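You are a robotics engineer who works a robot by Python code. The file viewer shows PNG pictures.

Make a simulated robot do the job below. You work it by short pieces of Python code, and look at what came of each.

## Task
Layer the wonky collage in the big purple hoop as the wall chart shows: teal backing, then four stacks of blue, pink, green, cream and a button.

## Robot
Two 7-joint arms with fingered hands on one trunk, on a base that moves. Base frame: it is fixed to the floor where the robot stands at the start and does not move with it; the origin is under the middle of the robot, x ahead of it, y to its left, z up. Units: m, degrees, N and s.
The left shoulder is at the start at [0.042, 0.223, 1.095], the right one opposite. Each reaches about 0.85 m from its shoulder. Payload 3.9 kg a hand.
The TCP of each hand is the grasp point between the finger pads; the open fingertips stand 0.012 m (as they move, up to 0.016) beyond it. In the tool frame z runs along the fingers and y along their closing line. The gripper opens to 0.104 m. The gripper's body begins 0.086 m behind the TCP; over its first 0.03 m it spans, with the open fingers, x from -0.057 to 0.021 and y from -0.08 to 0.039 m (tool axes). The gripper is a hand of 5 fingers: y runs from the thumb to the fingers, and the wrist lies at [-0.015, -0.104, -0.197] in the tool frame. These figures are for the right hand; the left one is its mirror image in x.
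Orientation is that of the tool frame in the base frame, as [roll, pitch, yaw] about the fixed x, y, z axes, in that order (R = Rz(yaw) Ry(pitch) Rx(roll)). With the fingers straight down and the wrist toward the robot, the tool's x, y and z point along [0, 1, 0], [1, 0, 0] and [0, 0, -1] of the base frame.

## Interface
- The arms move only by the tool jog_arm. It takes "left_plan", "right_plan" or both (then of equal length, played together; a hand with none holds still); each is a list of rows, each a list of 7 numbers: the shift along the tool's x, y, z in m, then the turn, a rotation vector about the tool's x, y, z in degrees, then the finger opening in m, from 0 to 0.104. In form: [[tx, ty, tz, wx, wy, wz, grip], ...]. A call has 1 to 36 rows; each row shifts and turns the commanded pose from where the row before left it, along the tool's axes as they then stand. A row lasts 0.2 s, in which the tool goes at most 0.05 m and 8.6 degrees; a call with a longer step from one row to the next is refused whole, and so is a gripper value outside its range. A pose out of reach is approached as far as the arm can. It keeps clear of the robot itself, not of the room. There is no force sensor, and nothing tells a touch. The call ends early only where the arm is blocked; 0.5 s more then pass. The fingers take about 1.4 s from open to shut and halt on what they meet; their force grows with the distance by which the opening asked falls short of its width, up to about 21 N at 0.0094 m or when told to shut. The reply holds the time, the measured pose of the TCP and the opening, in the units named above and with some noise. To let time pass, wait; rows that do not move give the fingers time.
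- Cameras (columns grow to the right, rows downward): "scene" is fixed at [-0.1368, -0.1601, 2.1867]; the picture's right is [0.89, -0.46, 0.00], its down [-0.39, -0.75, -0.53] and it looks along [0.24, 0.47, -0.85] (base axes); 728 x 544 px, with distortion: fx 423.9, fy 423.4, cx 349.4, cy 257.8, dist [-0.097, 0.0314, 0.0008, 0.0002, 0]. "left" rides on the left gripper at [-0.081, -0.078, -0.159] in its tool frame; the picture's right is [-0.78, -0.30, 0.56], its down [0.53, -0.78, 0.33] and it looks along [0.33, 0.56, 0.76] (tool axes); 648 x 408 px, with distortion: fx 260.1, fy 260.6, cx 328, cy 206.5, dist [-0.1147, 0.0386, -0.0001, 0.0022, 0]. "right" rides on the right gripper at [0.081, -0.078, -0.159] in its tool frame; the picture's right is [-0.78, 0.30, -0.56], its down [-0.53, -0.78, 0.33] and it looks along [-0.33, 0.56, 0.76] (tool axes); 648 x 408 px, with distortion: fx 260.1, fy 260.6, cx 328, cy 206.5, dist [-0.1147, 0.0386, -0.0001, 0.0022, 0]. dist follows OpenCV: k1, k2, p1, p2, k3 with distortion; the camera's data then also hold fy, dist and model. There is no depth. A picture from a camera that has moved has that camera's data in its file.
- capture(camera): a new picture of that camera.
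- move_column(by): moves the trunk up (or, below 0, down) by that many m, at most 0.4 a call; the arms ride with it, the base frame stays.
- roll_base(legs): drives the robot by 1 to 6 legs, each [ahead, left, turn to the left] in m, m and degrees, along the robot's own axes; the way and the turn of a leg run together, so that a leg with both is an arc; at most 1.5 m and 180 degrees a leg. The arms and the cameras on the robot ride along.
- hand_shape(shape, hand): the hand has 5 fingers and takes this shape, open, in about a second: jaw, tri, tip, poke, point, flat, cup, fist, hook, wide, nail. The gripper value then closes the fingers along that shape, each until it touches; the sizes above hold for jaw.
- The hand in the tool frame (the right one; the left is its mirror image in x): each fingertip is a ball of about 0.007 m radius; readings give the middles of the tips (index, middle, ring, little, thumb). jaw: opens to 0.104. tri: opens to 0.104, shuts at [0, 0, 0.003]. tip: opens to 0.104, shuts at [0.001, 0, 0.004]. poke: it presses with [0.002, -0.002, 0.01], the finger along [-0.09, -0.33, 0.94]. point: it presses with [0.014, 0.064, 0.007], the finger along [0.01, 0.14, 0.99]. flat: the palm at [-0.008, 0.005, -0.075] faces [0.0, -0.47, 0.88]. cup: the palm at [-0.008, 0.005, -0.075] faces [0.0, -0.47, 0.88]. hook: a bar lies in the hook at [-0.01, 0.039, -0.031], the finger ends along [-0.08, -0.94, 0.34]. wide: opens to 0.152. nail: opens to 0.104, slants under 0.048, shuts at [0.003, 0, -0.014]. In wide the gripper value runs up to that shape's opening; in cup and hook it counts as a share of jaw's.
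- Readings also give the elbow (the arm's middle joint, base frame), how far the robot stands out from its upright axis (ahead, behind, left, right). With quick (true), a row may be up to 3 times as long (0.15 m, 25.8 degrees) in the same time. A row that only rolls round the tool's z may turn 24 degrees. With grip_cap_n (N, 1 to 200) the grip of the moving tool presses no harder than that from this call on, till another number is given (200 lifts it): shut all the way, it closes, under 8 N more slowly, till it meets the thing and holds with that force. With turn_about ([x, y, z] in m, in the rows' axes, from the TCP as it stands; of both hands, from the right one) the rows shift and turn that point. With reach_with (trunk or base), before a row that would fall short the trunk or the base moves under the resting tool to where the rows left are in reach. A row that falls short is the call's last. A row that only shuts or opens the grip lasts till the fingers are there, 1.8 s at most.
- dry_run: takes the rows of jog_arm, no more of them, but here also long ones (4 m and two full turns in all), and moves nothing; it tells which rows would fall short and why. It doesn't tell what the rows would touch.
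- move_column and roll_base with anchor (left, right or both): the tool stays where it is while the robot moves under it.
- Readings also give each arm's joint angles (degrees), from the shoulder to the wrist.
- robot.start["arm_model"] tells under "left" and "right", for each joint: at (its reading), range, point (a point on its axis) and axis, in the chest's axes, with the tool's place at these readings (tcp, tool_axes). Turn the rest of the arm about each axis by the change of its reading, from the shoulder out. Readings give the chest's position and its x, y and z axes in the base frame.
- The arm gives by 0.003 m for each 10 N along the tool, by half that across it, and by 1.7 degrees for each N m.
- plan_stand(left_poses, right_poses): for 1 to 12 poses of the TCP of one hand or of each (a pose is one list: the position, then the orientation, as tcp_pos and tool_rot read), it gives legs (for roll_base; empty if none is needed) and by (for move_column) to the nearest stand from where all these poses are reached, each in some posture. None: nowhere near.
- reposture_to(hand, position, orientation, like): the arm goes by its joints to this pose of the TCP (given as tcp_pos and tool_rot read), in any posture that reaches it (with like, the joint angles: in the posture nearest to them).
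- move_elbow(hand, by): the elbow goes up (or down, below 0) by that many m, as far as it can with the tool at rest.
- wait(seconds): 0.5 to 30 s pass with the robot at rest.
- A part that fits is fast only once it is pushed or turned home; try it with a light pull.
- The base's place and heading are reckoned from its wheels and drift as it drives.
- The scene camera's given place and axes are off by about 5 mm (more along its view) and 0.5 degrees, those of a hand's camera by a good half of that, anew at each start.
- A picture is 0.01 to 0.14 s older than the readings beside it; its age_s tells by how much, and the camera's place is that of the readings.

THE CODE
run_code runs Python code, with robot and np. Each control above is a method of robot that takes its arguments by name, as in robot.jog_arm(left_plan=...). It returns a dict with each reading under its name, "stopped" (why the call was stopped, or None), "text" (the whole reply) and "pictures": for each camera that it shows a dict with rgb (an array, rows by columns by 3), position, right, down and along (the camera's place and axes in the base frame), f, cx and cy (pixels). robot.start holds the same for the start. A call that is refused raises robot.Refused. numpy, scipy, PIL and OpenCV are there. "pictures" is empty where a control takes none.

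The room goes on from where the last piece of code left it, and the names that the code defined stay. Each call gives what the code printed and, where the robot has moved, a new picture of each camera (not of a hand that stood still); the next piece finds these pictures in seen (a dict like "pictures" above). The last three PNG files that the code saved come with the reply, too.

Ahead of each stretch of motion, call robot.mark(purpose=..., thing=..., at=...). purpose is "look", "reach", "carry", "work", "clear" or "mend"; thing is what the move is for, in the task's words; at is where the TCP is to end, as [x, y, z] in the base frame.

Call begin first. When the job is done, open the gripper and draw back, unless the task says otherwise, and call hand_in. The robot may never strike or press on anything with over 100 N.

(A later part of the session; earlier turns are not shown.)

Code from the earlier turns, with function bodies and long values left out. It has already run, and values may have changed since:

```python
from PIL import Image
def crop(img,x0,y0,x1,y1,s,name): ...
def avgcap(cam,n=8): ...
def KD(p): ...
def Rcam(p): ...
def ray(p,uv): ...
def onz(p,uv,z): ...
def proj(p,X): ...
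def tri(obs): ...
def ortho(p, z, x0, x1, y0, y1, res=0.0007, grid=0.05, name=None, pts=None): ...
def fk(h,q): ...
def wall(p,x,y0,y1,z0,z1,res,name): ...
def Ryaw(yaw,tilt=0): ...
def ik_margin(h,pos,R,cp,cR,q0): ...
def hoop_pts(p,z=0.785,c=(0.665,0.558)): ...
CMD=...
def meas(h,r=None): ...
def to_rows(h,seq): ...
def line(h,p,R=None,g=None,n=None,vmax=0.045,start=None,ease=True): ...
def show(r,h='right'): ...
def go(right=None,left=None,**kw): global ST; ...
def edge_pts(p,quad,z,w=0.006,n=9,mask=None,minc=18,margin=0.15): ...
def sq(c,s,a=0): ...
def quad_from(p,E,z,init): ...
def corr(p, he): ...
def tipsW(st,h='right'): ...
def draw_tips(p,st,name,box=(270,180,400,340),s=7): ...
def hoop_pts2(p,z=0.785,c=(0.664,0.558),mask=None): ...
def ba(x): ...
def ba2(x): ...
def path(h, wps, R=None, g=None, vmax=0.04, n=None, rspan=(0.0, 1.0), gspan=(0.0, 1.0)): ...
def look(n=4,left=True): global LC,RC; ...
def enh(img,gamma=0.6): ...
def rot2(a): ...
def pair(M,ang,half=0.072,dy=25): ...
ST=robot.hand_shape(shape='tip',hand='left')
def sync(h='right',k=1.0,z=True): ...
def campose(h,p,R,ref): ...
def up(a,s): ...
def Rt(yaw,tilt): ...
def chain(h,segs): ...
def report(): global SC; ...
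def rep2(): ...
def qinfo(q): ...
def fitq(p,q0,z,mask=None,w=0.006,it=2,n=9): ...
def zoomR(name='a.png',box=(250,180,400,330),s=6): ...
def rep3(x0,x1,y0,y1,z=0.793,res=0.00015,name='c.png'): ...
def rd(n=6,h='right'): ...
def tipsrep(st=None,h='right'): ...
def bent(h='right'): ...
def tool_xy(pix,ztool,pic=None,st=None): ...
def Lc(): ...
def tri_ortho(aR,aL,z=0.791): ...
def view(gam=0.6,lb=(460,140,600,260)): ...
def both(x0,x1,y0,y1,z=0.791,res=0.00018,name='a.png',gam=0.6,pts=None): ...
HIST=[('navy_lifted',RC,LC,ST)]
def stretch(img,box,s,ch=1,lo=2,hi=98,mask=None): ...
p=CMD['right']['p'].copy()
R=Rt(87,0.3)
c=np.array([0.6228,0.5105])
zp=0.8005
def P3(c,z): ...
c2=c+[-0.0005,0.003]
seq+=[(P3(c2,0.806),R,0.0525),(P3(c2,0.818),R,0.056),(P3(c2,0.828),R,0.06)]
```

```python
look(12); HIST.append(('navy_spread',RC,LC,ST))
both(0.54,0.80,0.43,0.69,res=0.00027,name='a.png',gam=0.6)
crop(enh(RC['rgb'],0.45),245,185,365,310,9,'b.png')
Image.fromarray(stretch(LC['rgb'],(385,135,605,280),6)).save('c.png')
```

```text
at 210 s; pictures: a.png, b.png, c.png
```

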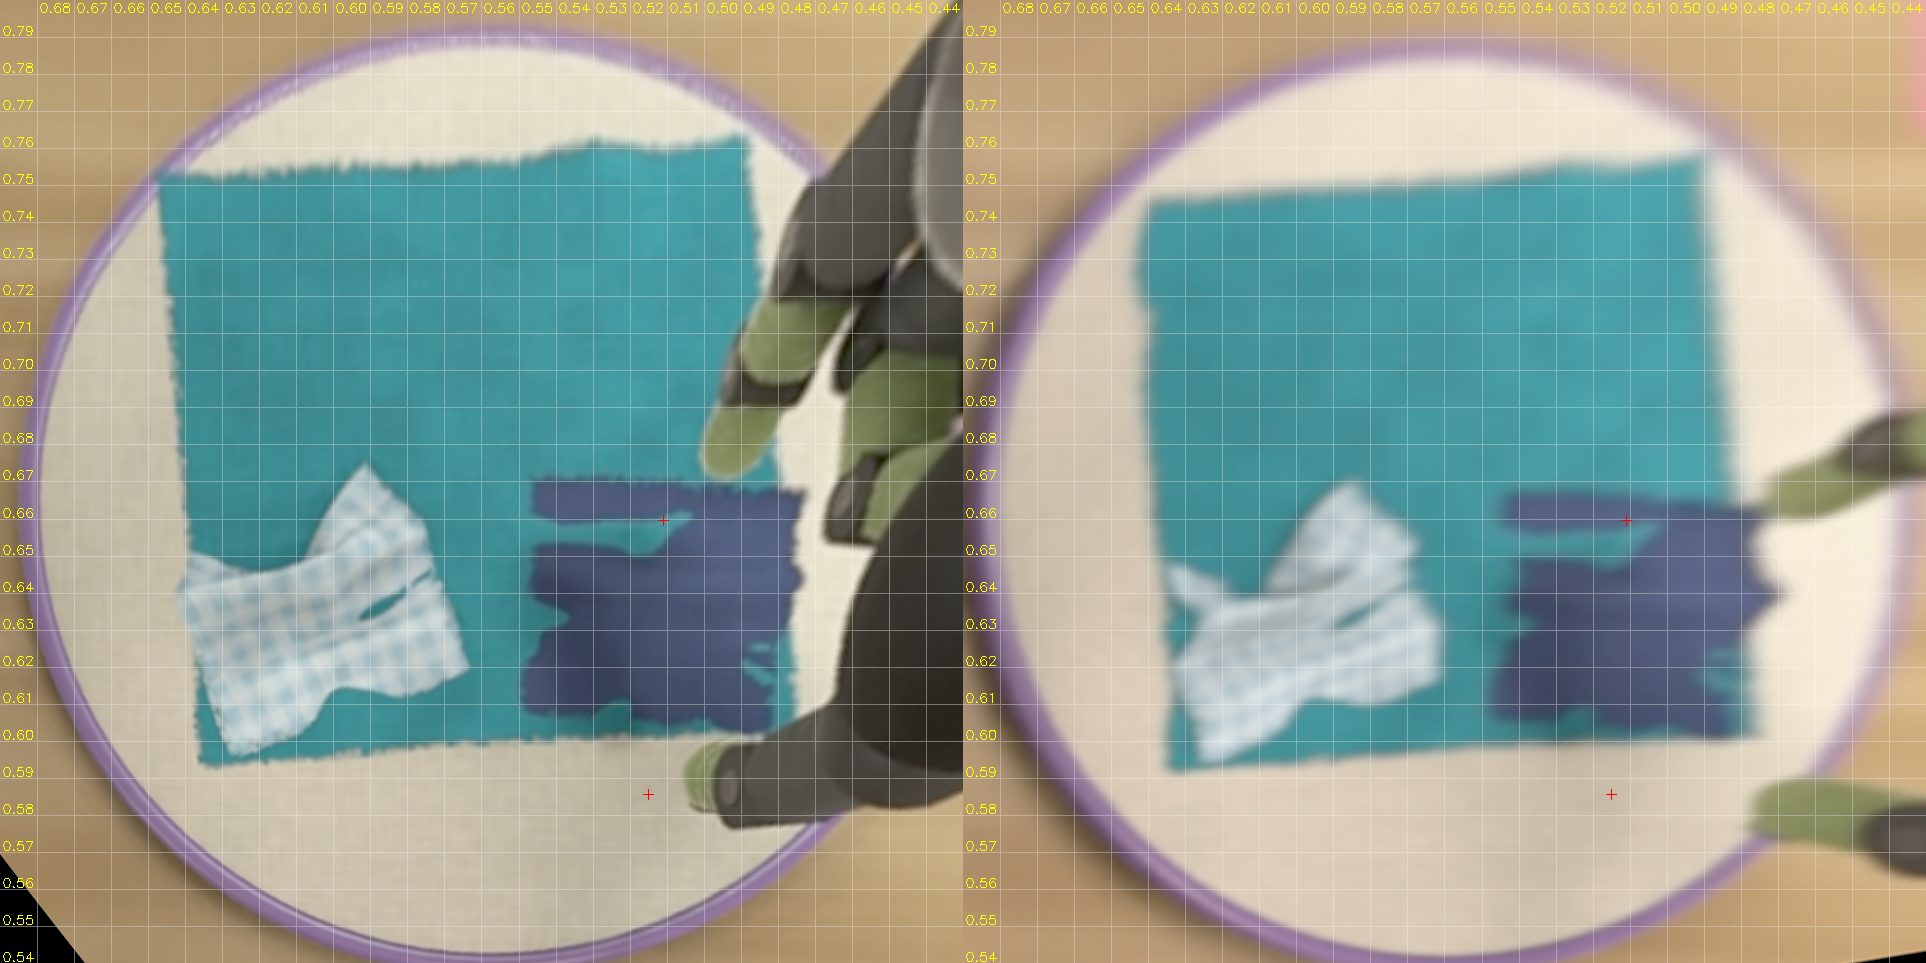

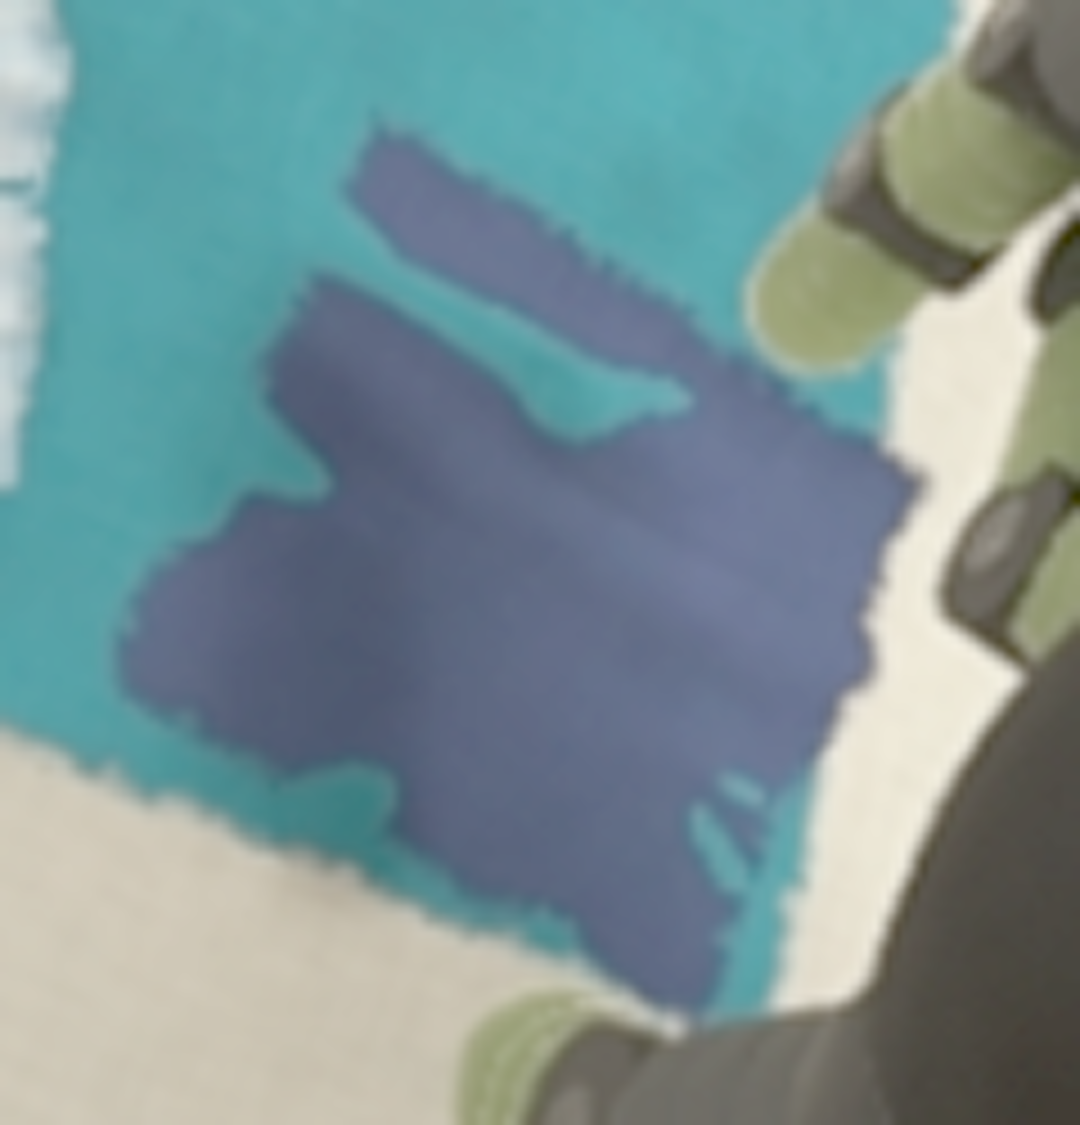

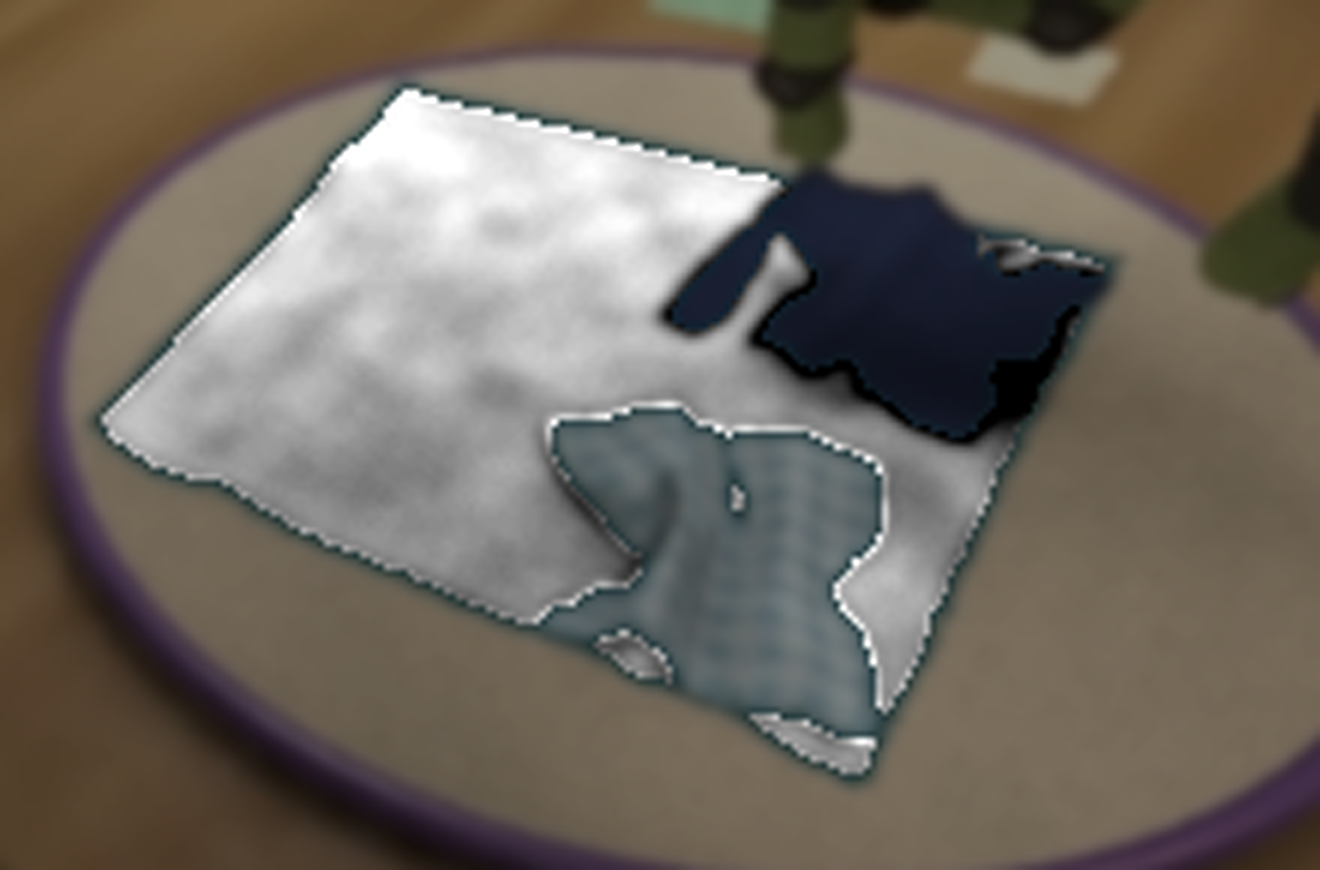

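```python
def pose2(th,ix,z,tilt):
    th=np.array(th,float); ix=np.array(ix,float); d=ix-th
    yaw=90+np.degrees(np.arctan2(d[1],d[0])); c=(th+ix)/2
    return (np.array([c[0],c[1],z]),Rt(yaw,tilt),float(np.linalg.norm(d)-0.0137))
def approach(th,ix,tilt,zh=0.8075,zc=0.822,cap=2,via=None):
    p,R,g=pose2(th,ix,zh,tilt); g0=CMD['right']['g']
    wps=(via or [])+[p+[0,0,zc-zh],p]
    seq=path('right',wps,R=R,g=g,vmax=0.035,rspan=(0,0.75))
    n=len(seq)
    if n<5: seq=path('right',wps,R=R,g=g,n=5,rspan=(0,0.75)); n=5
    gs=[g if (g>=g0+0.003 or i>=n-2) else max(0,g-0.005) for i in range(n)]
    seq=[(a,b,gg) for (a,b,_),gg in zip(seq,gs)]
    d=robot.dry_run(right_plan=to_rows('right',seq))
    if 'every row is in reach' not in d['text']: print(d['text']); return None
    r=go(seq,grip_cap_n=cap); tipsrep(); return r
def stroke_rows(th0,ix0,th1,ix1,tilt,zp,n):
    th0,ix0,th1,ix1=[np.array(v,float) for v in (th0,ix0,th1,ix1)]
    z0=CMD['right']['p'][2]
    seq=[pose2(th0,ix0,(z0+zp)/2,tilt),pose2(th0,ix0,zp,tilt),pose2(th0,ix0,zp,tilt)]
    seq=[(a,b,CMD['right']['g']) for a,b,_ in seq]
    for i in range(1,n+1):
        s=i/n; seq.append(pose2(th0+(th1-th0)*s,ix0+(ix1-ix0)*s,zp,tilt))
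    return seq
sync('right')
th0,ix0=(0.6226,0.5701),(0.6825,0.5667); th1,ix1=(0.5954,0.5726),(0.6718,0.5632)
robot.mark(purpose='mend',thing='light blue square and teal backing',at=[0.6336,0.5679,0.801])
r=approach(th0,ix0,0.3)
look(4); both(0.57,0.72,0.52,0.66,res=0.00017,name='a.png')
```

```text
t 211.6 stop None pos [0.6526 0.5684 0.8096] rot [-179.7, 0.0, 86.5] err mm [0.  0.  2.1] gap 0.0454 q [139.0, 14.5, -92.5, 118.2, -101.1, 92.2, -73.0]
   idx [-0.0001  0.0305  0.0044] thumb [ 0.0006 -0.0311  0.0035]
   tips W [[0.683, 0.5664, 0.805], [0.6216, 0.5709, 0.8063]] span 0.0616
at 212 s; pictures: scene, right, a.png
```

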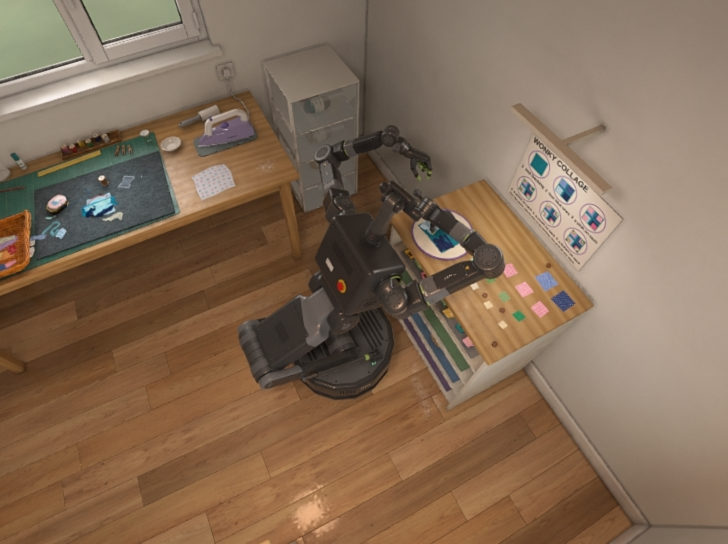

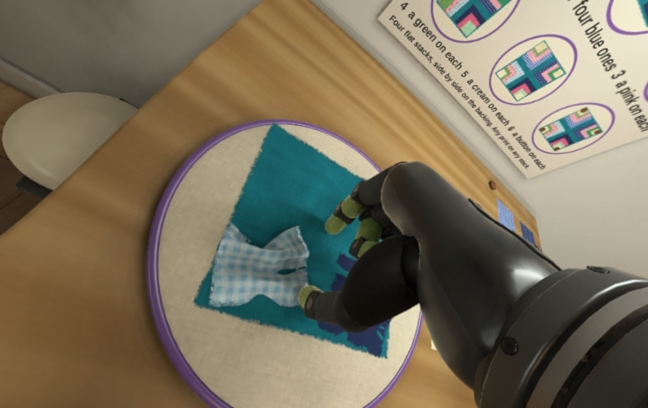

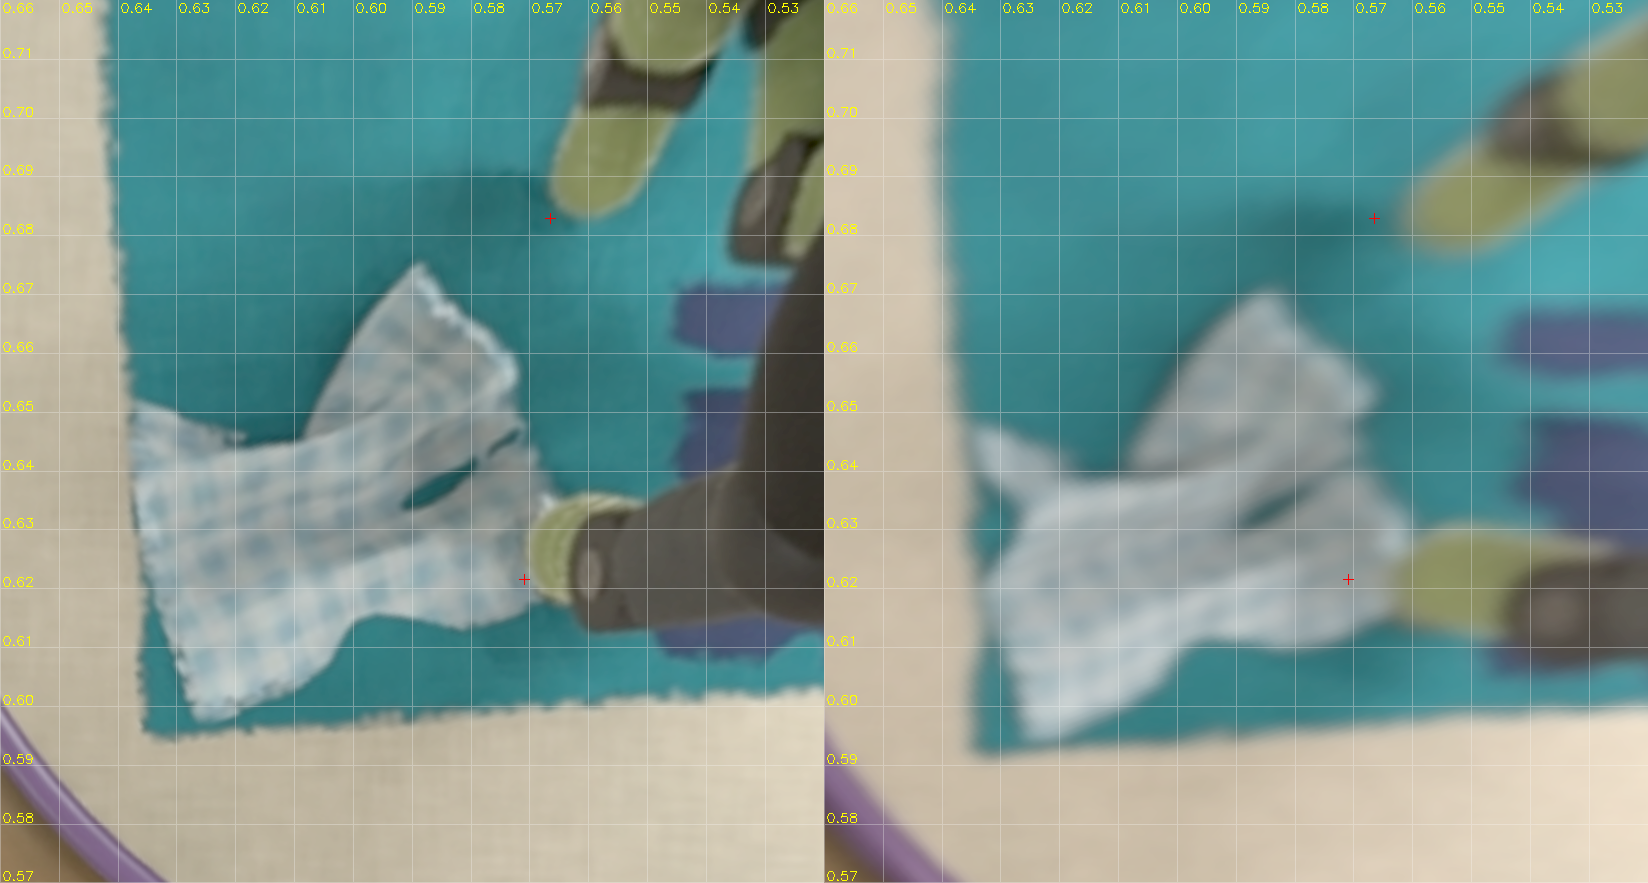

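```python
sync('right')
th0,ix0=(0.6219,0.5705),(0.6830,0.5667); th1,ix1=(0.5958,0.5730),(0.6725,0.5632)
seq=stroke_rows(th0,ix0,th1,ix1,0.3,0.8007,4)
print([round(s[2],4) for s in seq])
r=go(seq); tipsrep()
look(2); bent(); look(4); both(0.54,0.80,0.43,0.69,res=0.00027,name='a.png')
```

```text
[0.0463, 0.0463, 0.0463, 0.0515, 0.0555, 0.0596, 0.0636]
t 213.5 stop None pos [0.6369 0.5692 0.8021] rot [-179.7, 0.0, 82.8] err mm [2.8 1.1 1.4] gap 0.0674 q [139.1, 12.3, -92.6, 120.4, -100.0, 95.1, -65.9]
   idx [0.0002 0.0397 0.0039] thumb [-0.0005 -0.0419  0.0034]
   tips W [[0.6763, 0.5644, 0.798], [0.5953, 0.574, 0.7989]] span 0.0816
   bent [[0.675, 0.563, 0.794], [0.595, 0.572, 0.795]] span 0.0805
at 214 s; pictures: scene, right, a.png
```

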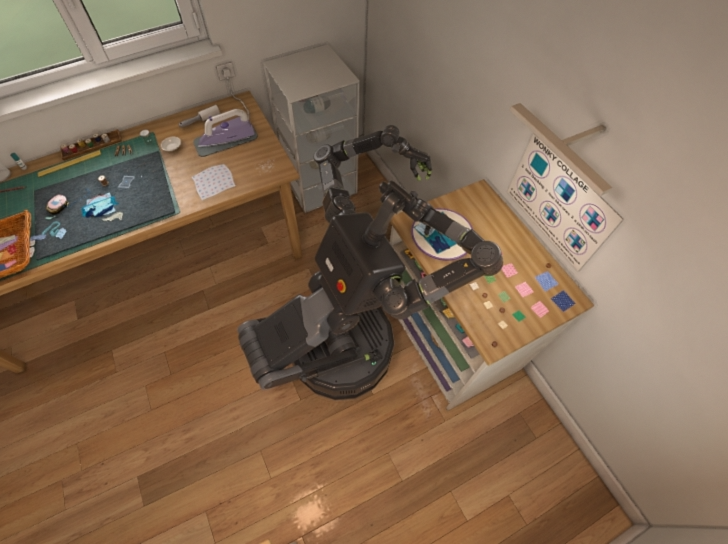

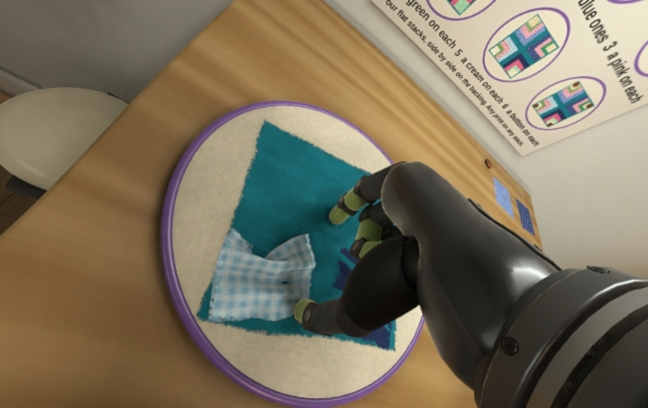

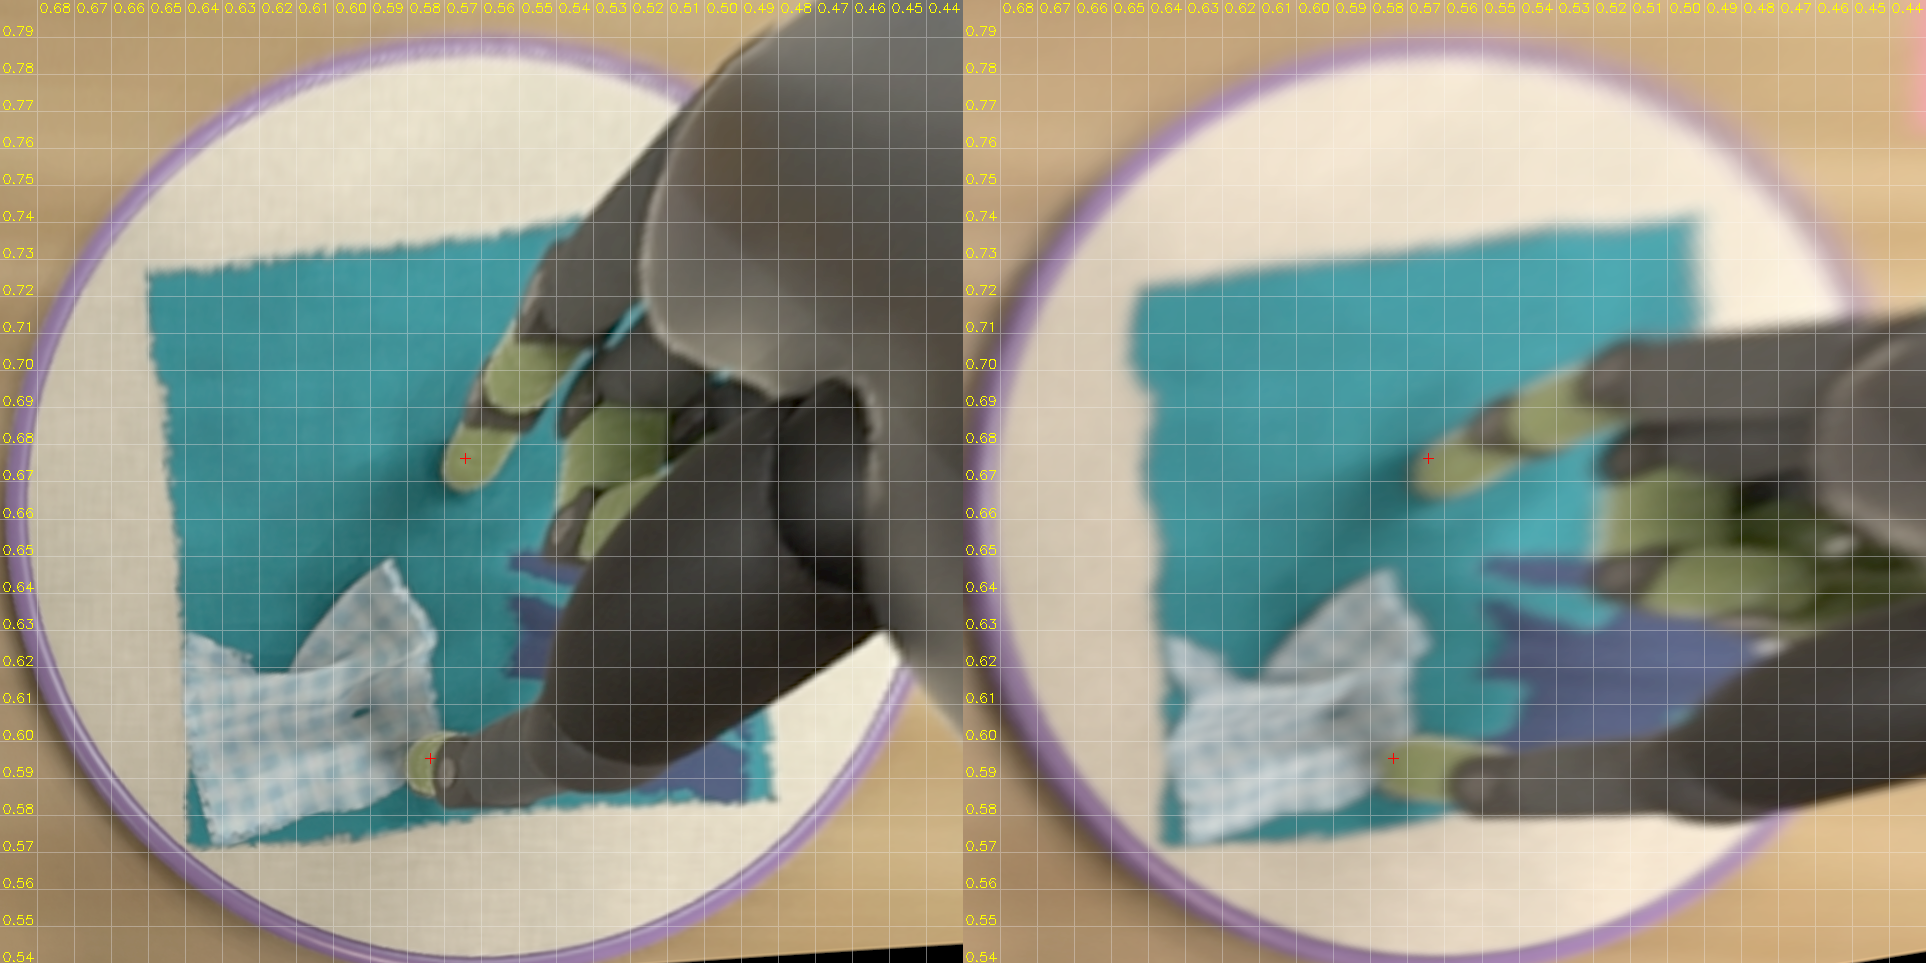

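```python
p=CMD['right']['p'].copy(); g0=CMD['right']['g']
zp=0.8003
seq=[(np.array([p[0]+0.001,p[1],zp]),Rt(82.8,1.15),0.068)]
th0,ix0=np.array((0.5945,0.5735)),np.array((0.676,0.5635)); th1,ix1=np.array((0.5935,0.5725)),np.array((0.6846,0.5555))
for i,g in enumerate([0.0715,0.075,0.0785]):
    s=(i+1)/3; a,b,_=pose2(th0+(th1-th0)*s,ix0+(ix1-ix0)*s,zp,1.1); seq.append((a,b,g))
r=go(seq); tipsrep()
look(2); bent(); look(4); both(0.54,0.80,0.43,0.69,res=0.00027,name='a.png')
```

```text
t 215.1 stop None pos [0.6413 0.5636 0.7995] rot [-179.5, -0.2, 79.6] err mm [ 2.2 -0.4 -0.8] gap 0.0833 q [138.9, 12.4, -93.0, 119.4, -99.4, 96.1, -64.0]
   idx [-0.0001  0.0489  0.0041] thumb [ 0.0004 -0.0501  0.0024]
   tips W [[0.6893, 0.5547, 0.795], [0.5921, 0.573, 0.7975]] span 0.099
   bent [[0.687, 0.555, 0.793], [0.594, 0.573, 0.796]] span 0.0948
at 215 s; pictures: scene, right, a.png
```

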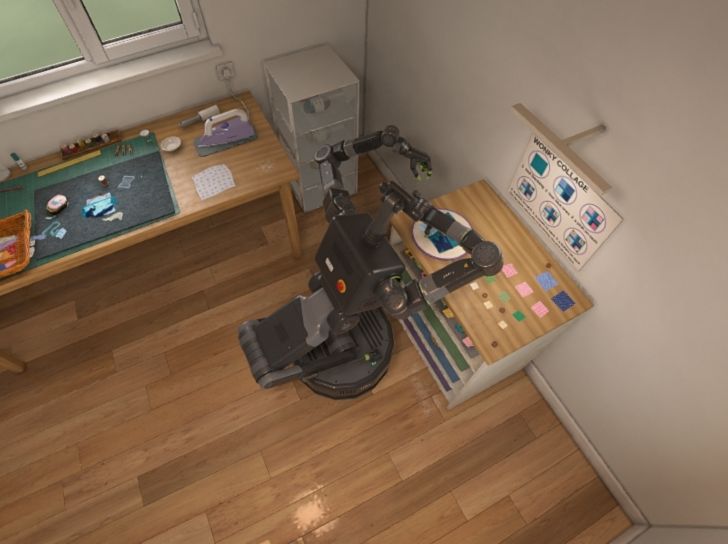

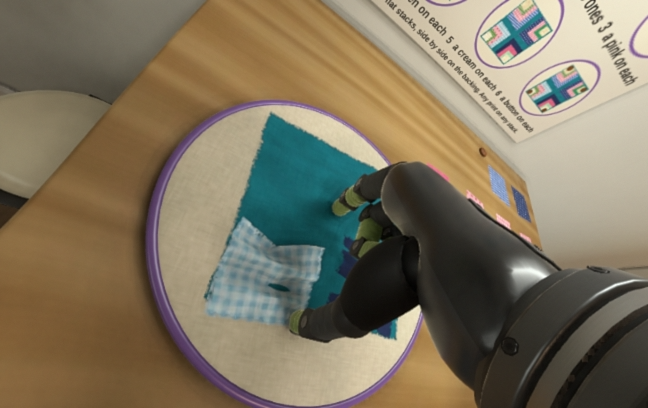

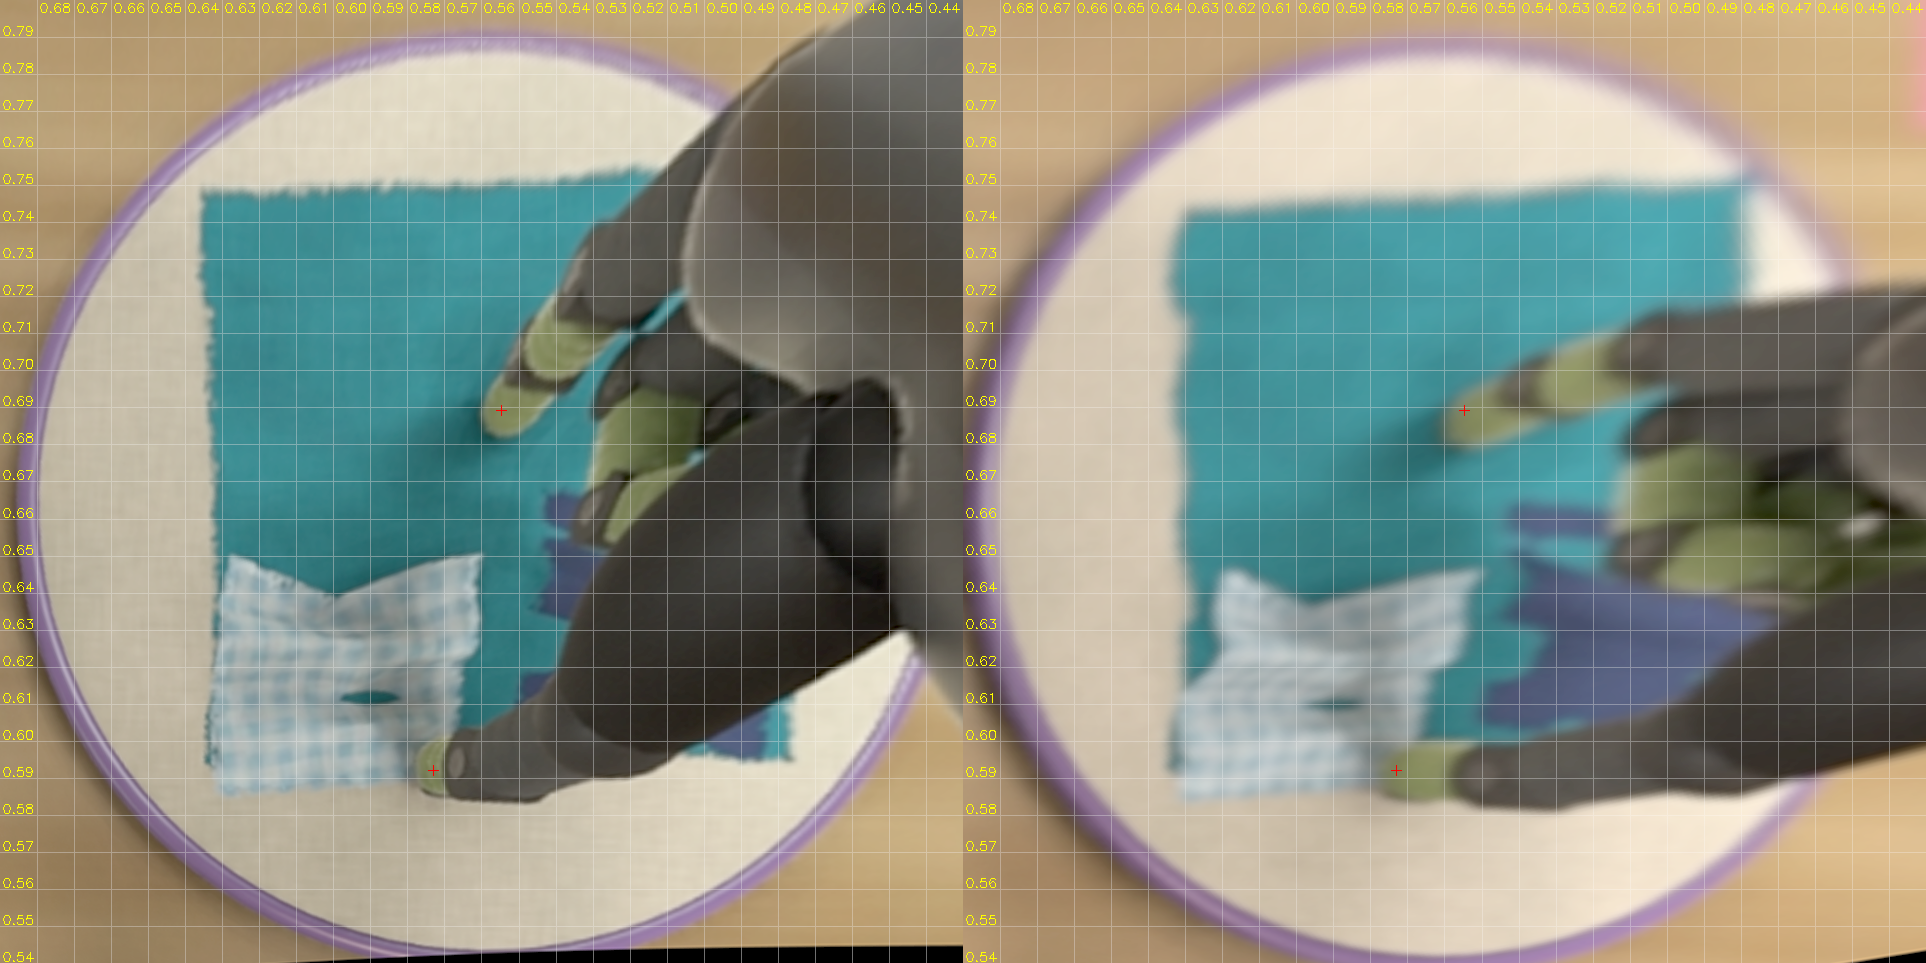

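```python
p=CMD['right']['p'].copy(); R=CMD['right']['R']; g=CMD['right']['g']
robot.mark(purpose='mend',thing='light blue square',at=[0.625,0.592,0.82])
seq=[(p+[0,0,0.006],R,g),(p+[0,0,0.014],R,g)]
a,b,_=pose2((0.600,0.596),(0.640,0.596),0.822,0.5)
seq+=line('right',a,b,0.028,n=3,start=seq[-1])
r=go(seq); tipsrep()
look(10); HIST.append(('b2_open',RC,LC,ST)); both(0.57,0.69,0.54,0.66,res=0.00013,name='a.png',gam=0.8)
crop(enh(RC['rgb'],0.8),235,195,365,320,8,'b.png'); crop(enh(LC['rgb'],0.8),465,150,600,285,8,'c.png')
```

```text
t 216.8 stop None pos [0.6218 0.5971 0.818 ] rot [-179.6, 0.2, 89.9] err mm [ 1.8  1.1 -4. ] gap 0.0334 q [140.1, 9.4, -89.1, 118.5, -98.5, 94.0, -71.2]
   idx [0.     0.0238 0.0044] thumb [ 0.0008 -0.024   0.0024]
   tips W [[0.6456, 0.597, 0.8134], [0.5978, 0.5979, 0.8158]] span 0.0478
at 217 s; pictures: scene, right, a.png, b.png, c.png
```

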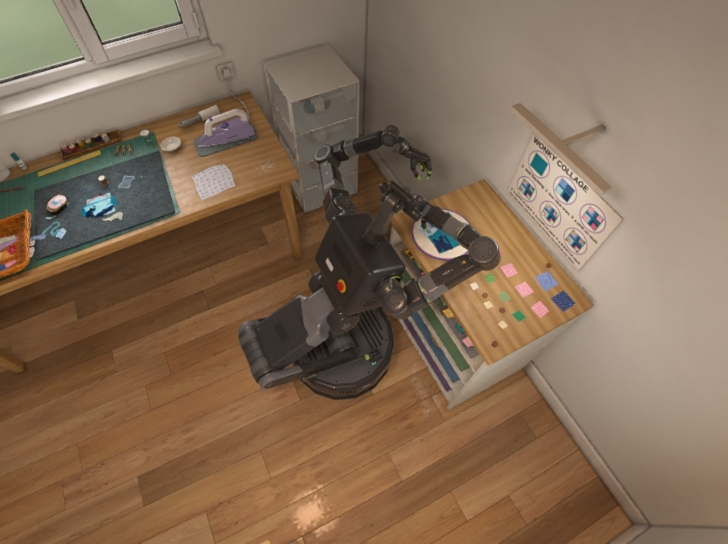

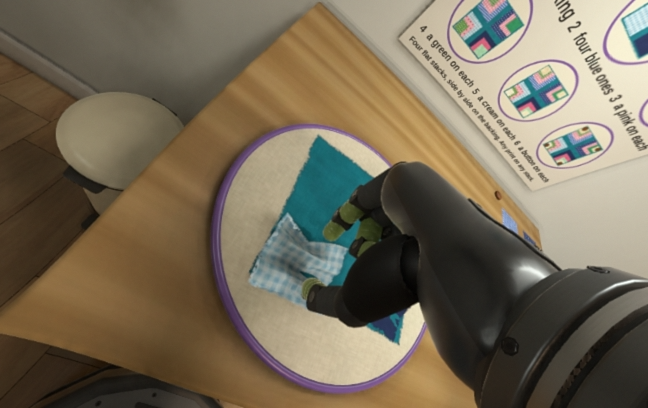

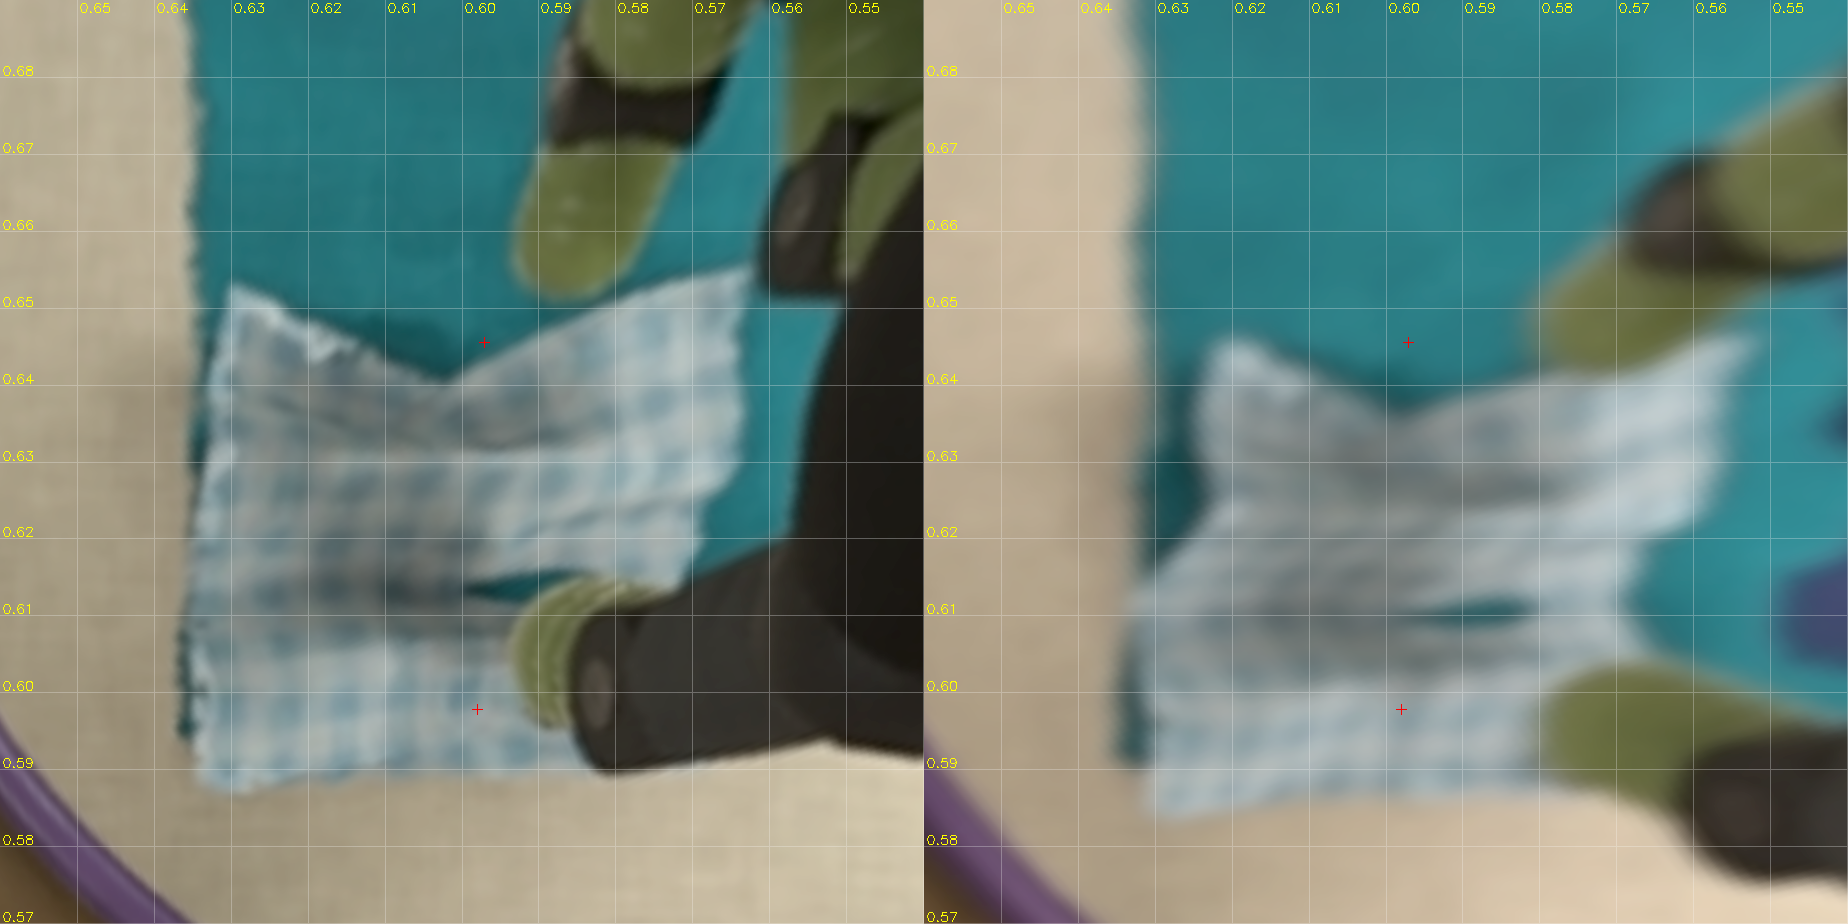

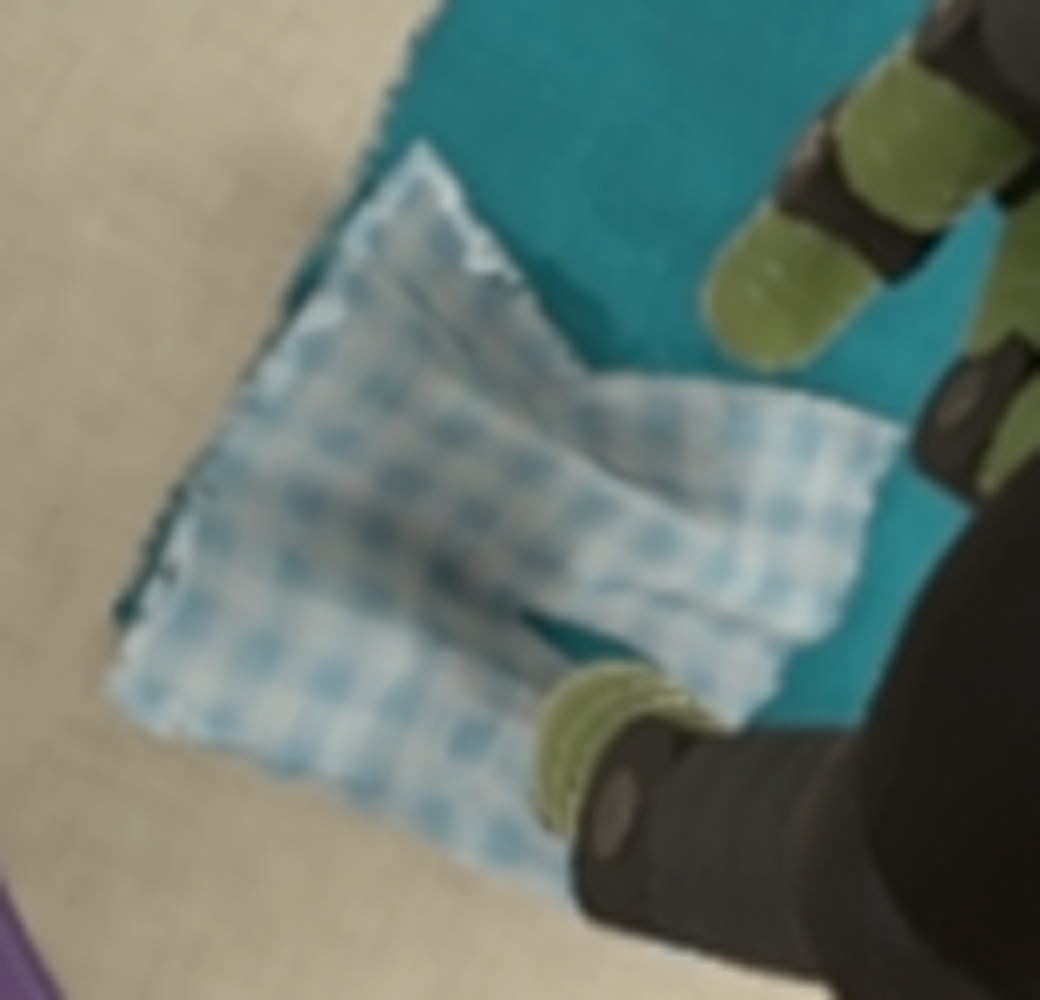

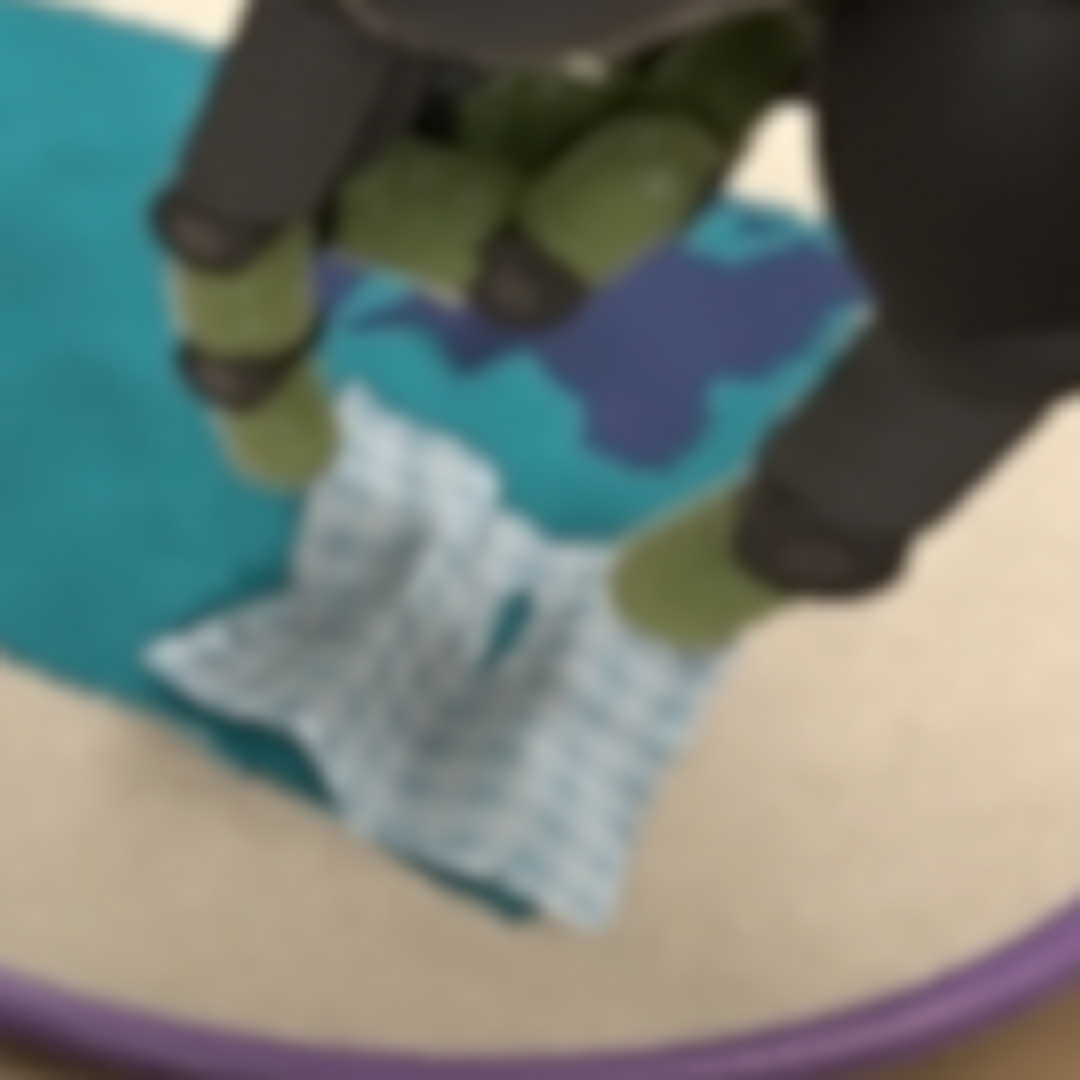

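```python
bent(); sync('right')
th0,ix0=(0.6025,0.6015),(0.6345,0.6025); th1,ix1=(0.6025,0.6015),(0.6505,0.6030)
robot.mark(purpose='mend',thing='light blue square',at=[0.6265,0.602,0.801])
a,b,g=pose2(th0,ix0,0.8105,-0.6)
seq=line('right',a,b,g,n=3); seq=[(x,y,gg) for (x,y,_),gg in zip(seq,[0.013,0.013,0.013])]+[(a,b,g)]
r=go(seq); tipsrep()
look(4); both(0.57,0.69,0.54,0.66,res=0.00013,name='a.png',gam=0.8)
```

```text
bent [[0.644, 0.596, 0.815], [0.597, 0.596, 0.817]] span 0.047
t 218.0 stop None pos [0.6192 0.6018 0.8114] rot [179.1, 0.0, 91.9] err mm [ 0.7 -0.2  0.9] gap 0.0172 q [139.7, 8.9, -89.7, 120.1, -100.8, 93.1, -70.6]
   idx [0.0003 0.0169 0.0036] thumb [ 0.0003 -0.0174  0.0028]
   tips W [[0.6361, 0.6027, 0.8081], [0.6018, 0.6015, 0.8083]] span 0.0343
at 218 s; pictures: scene, right, a.png
```

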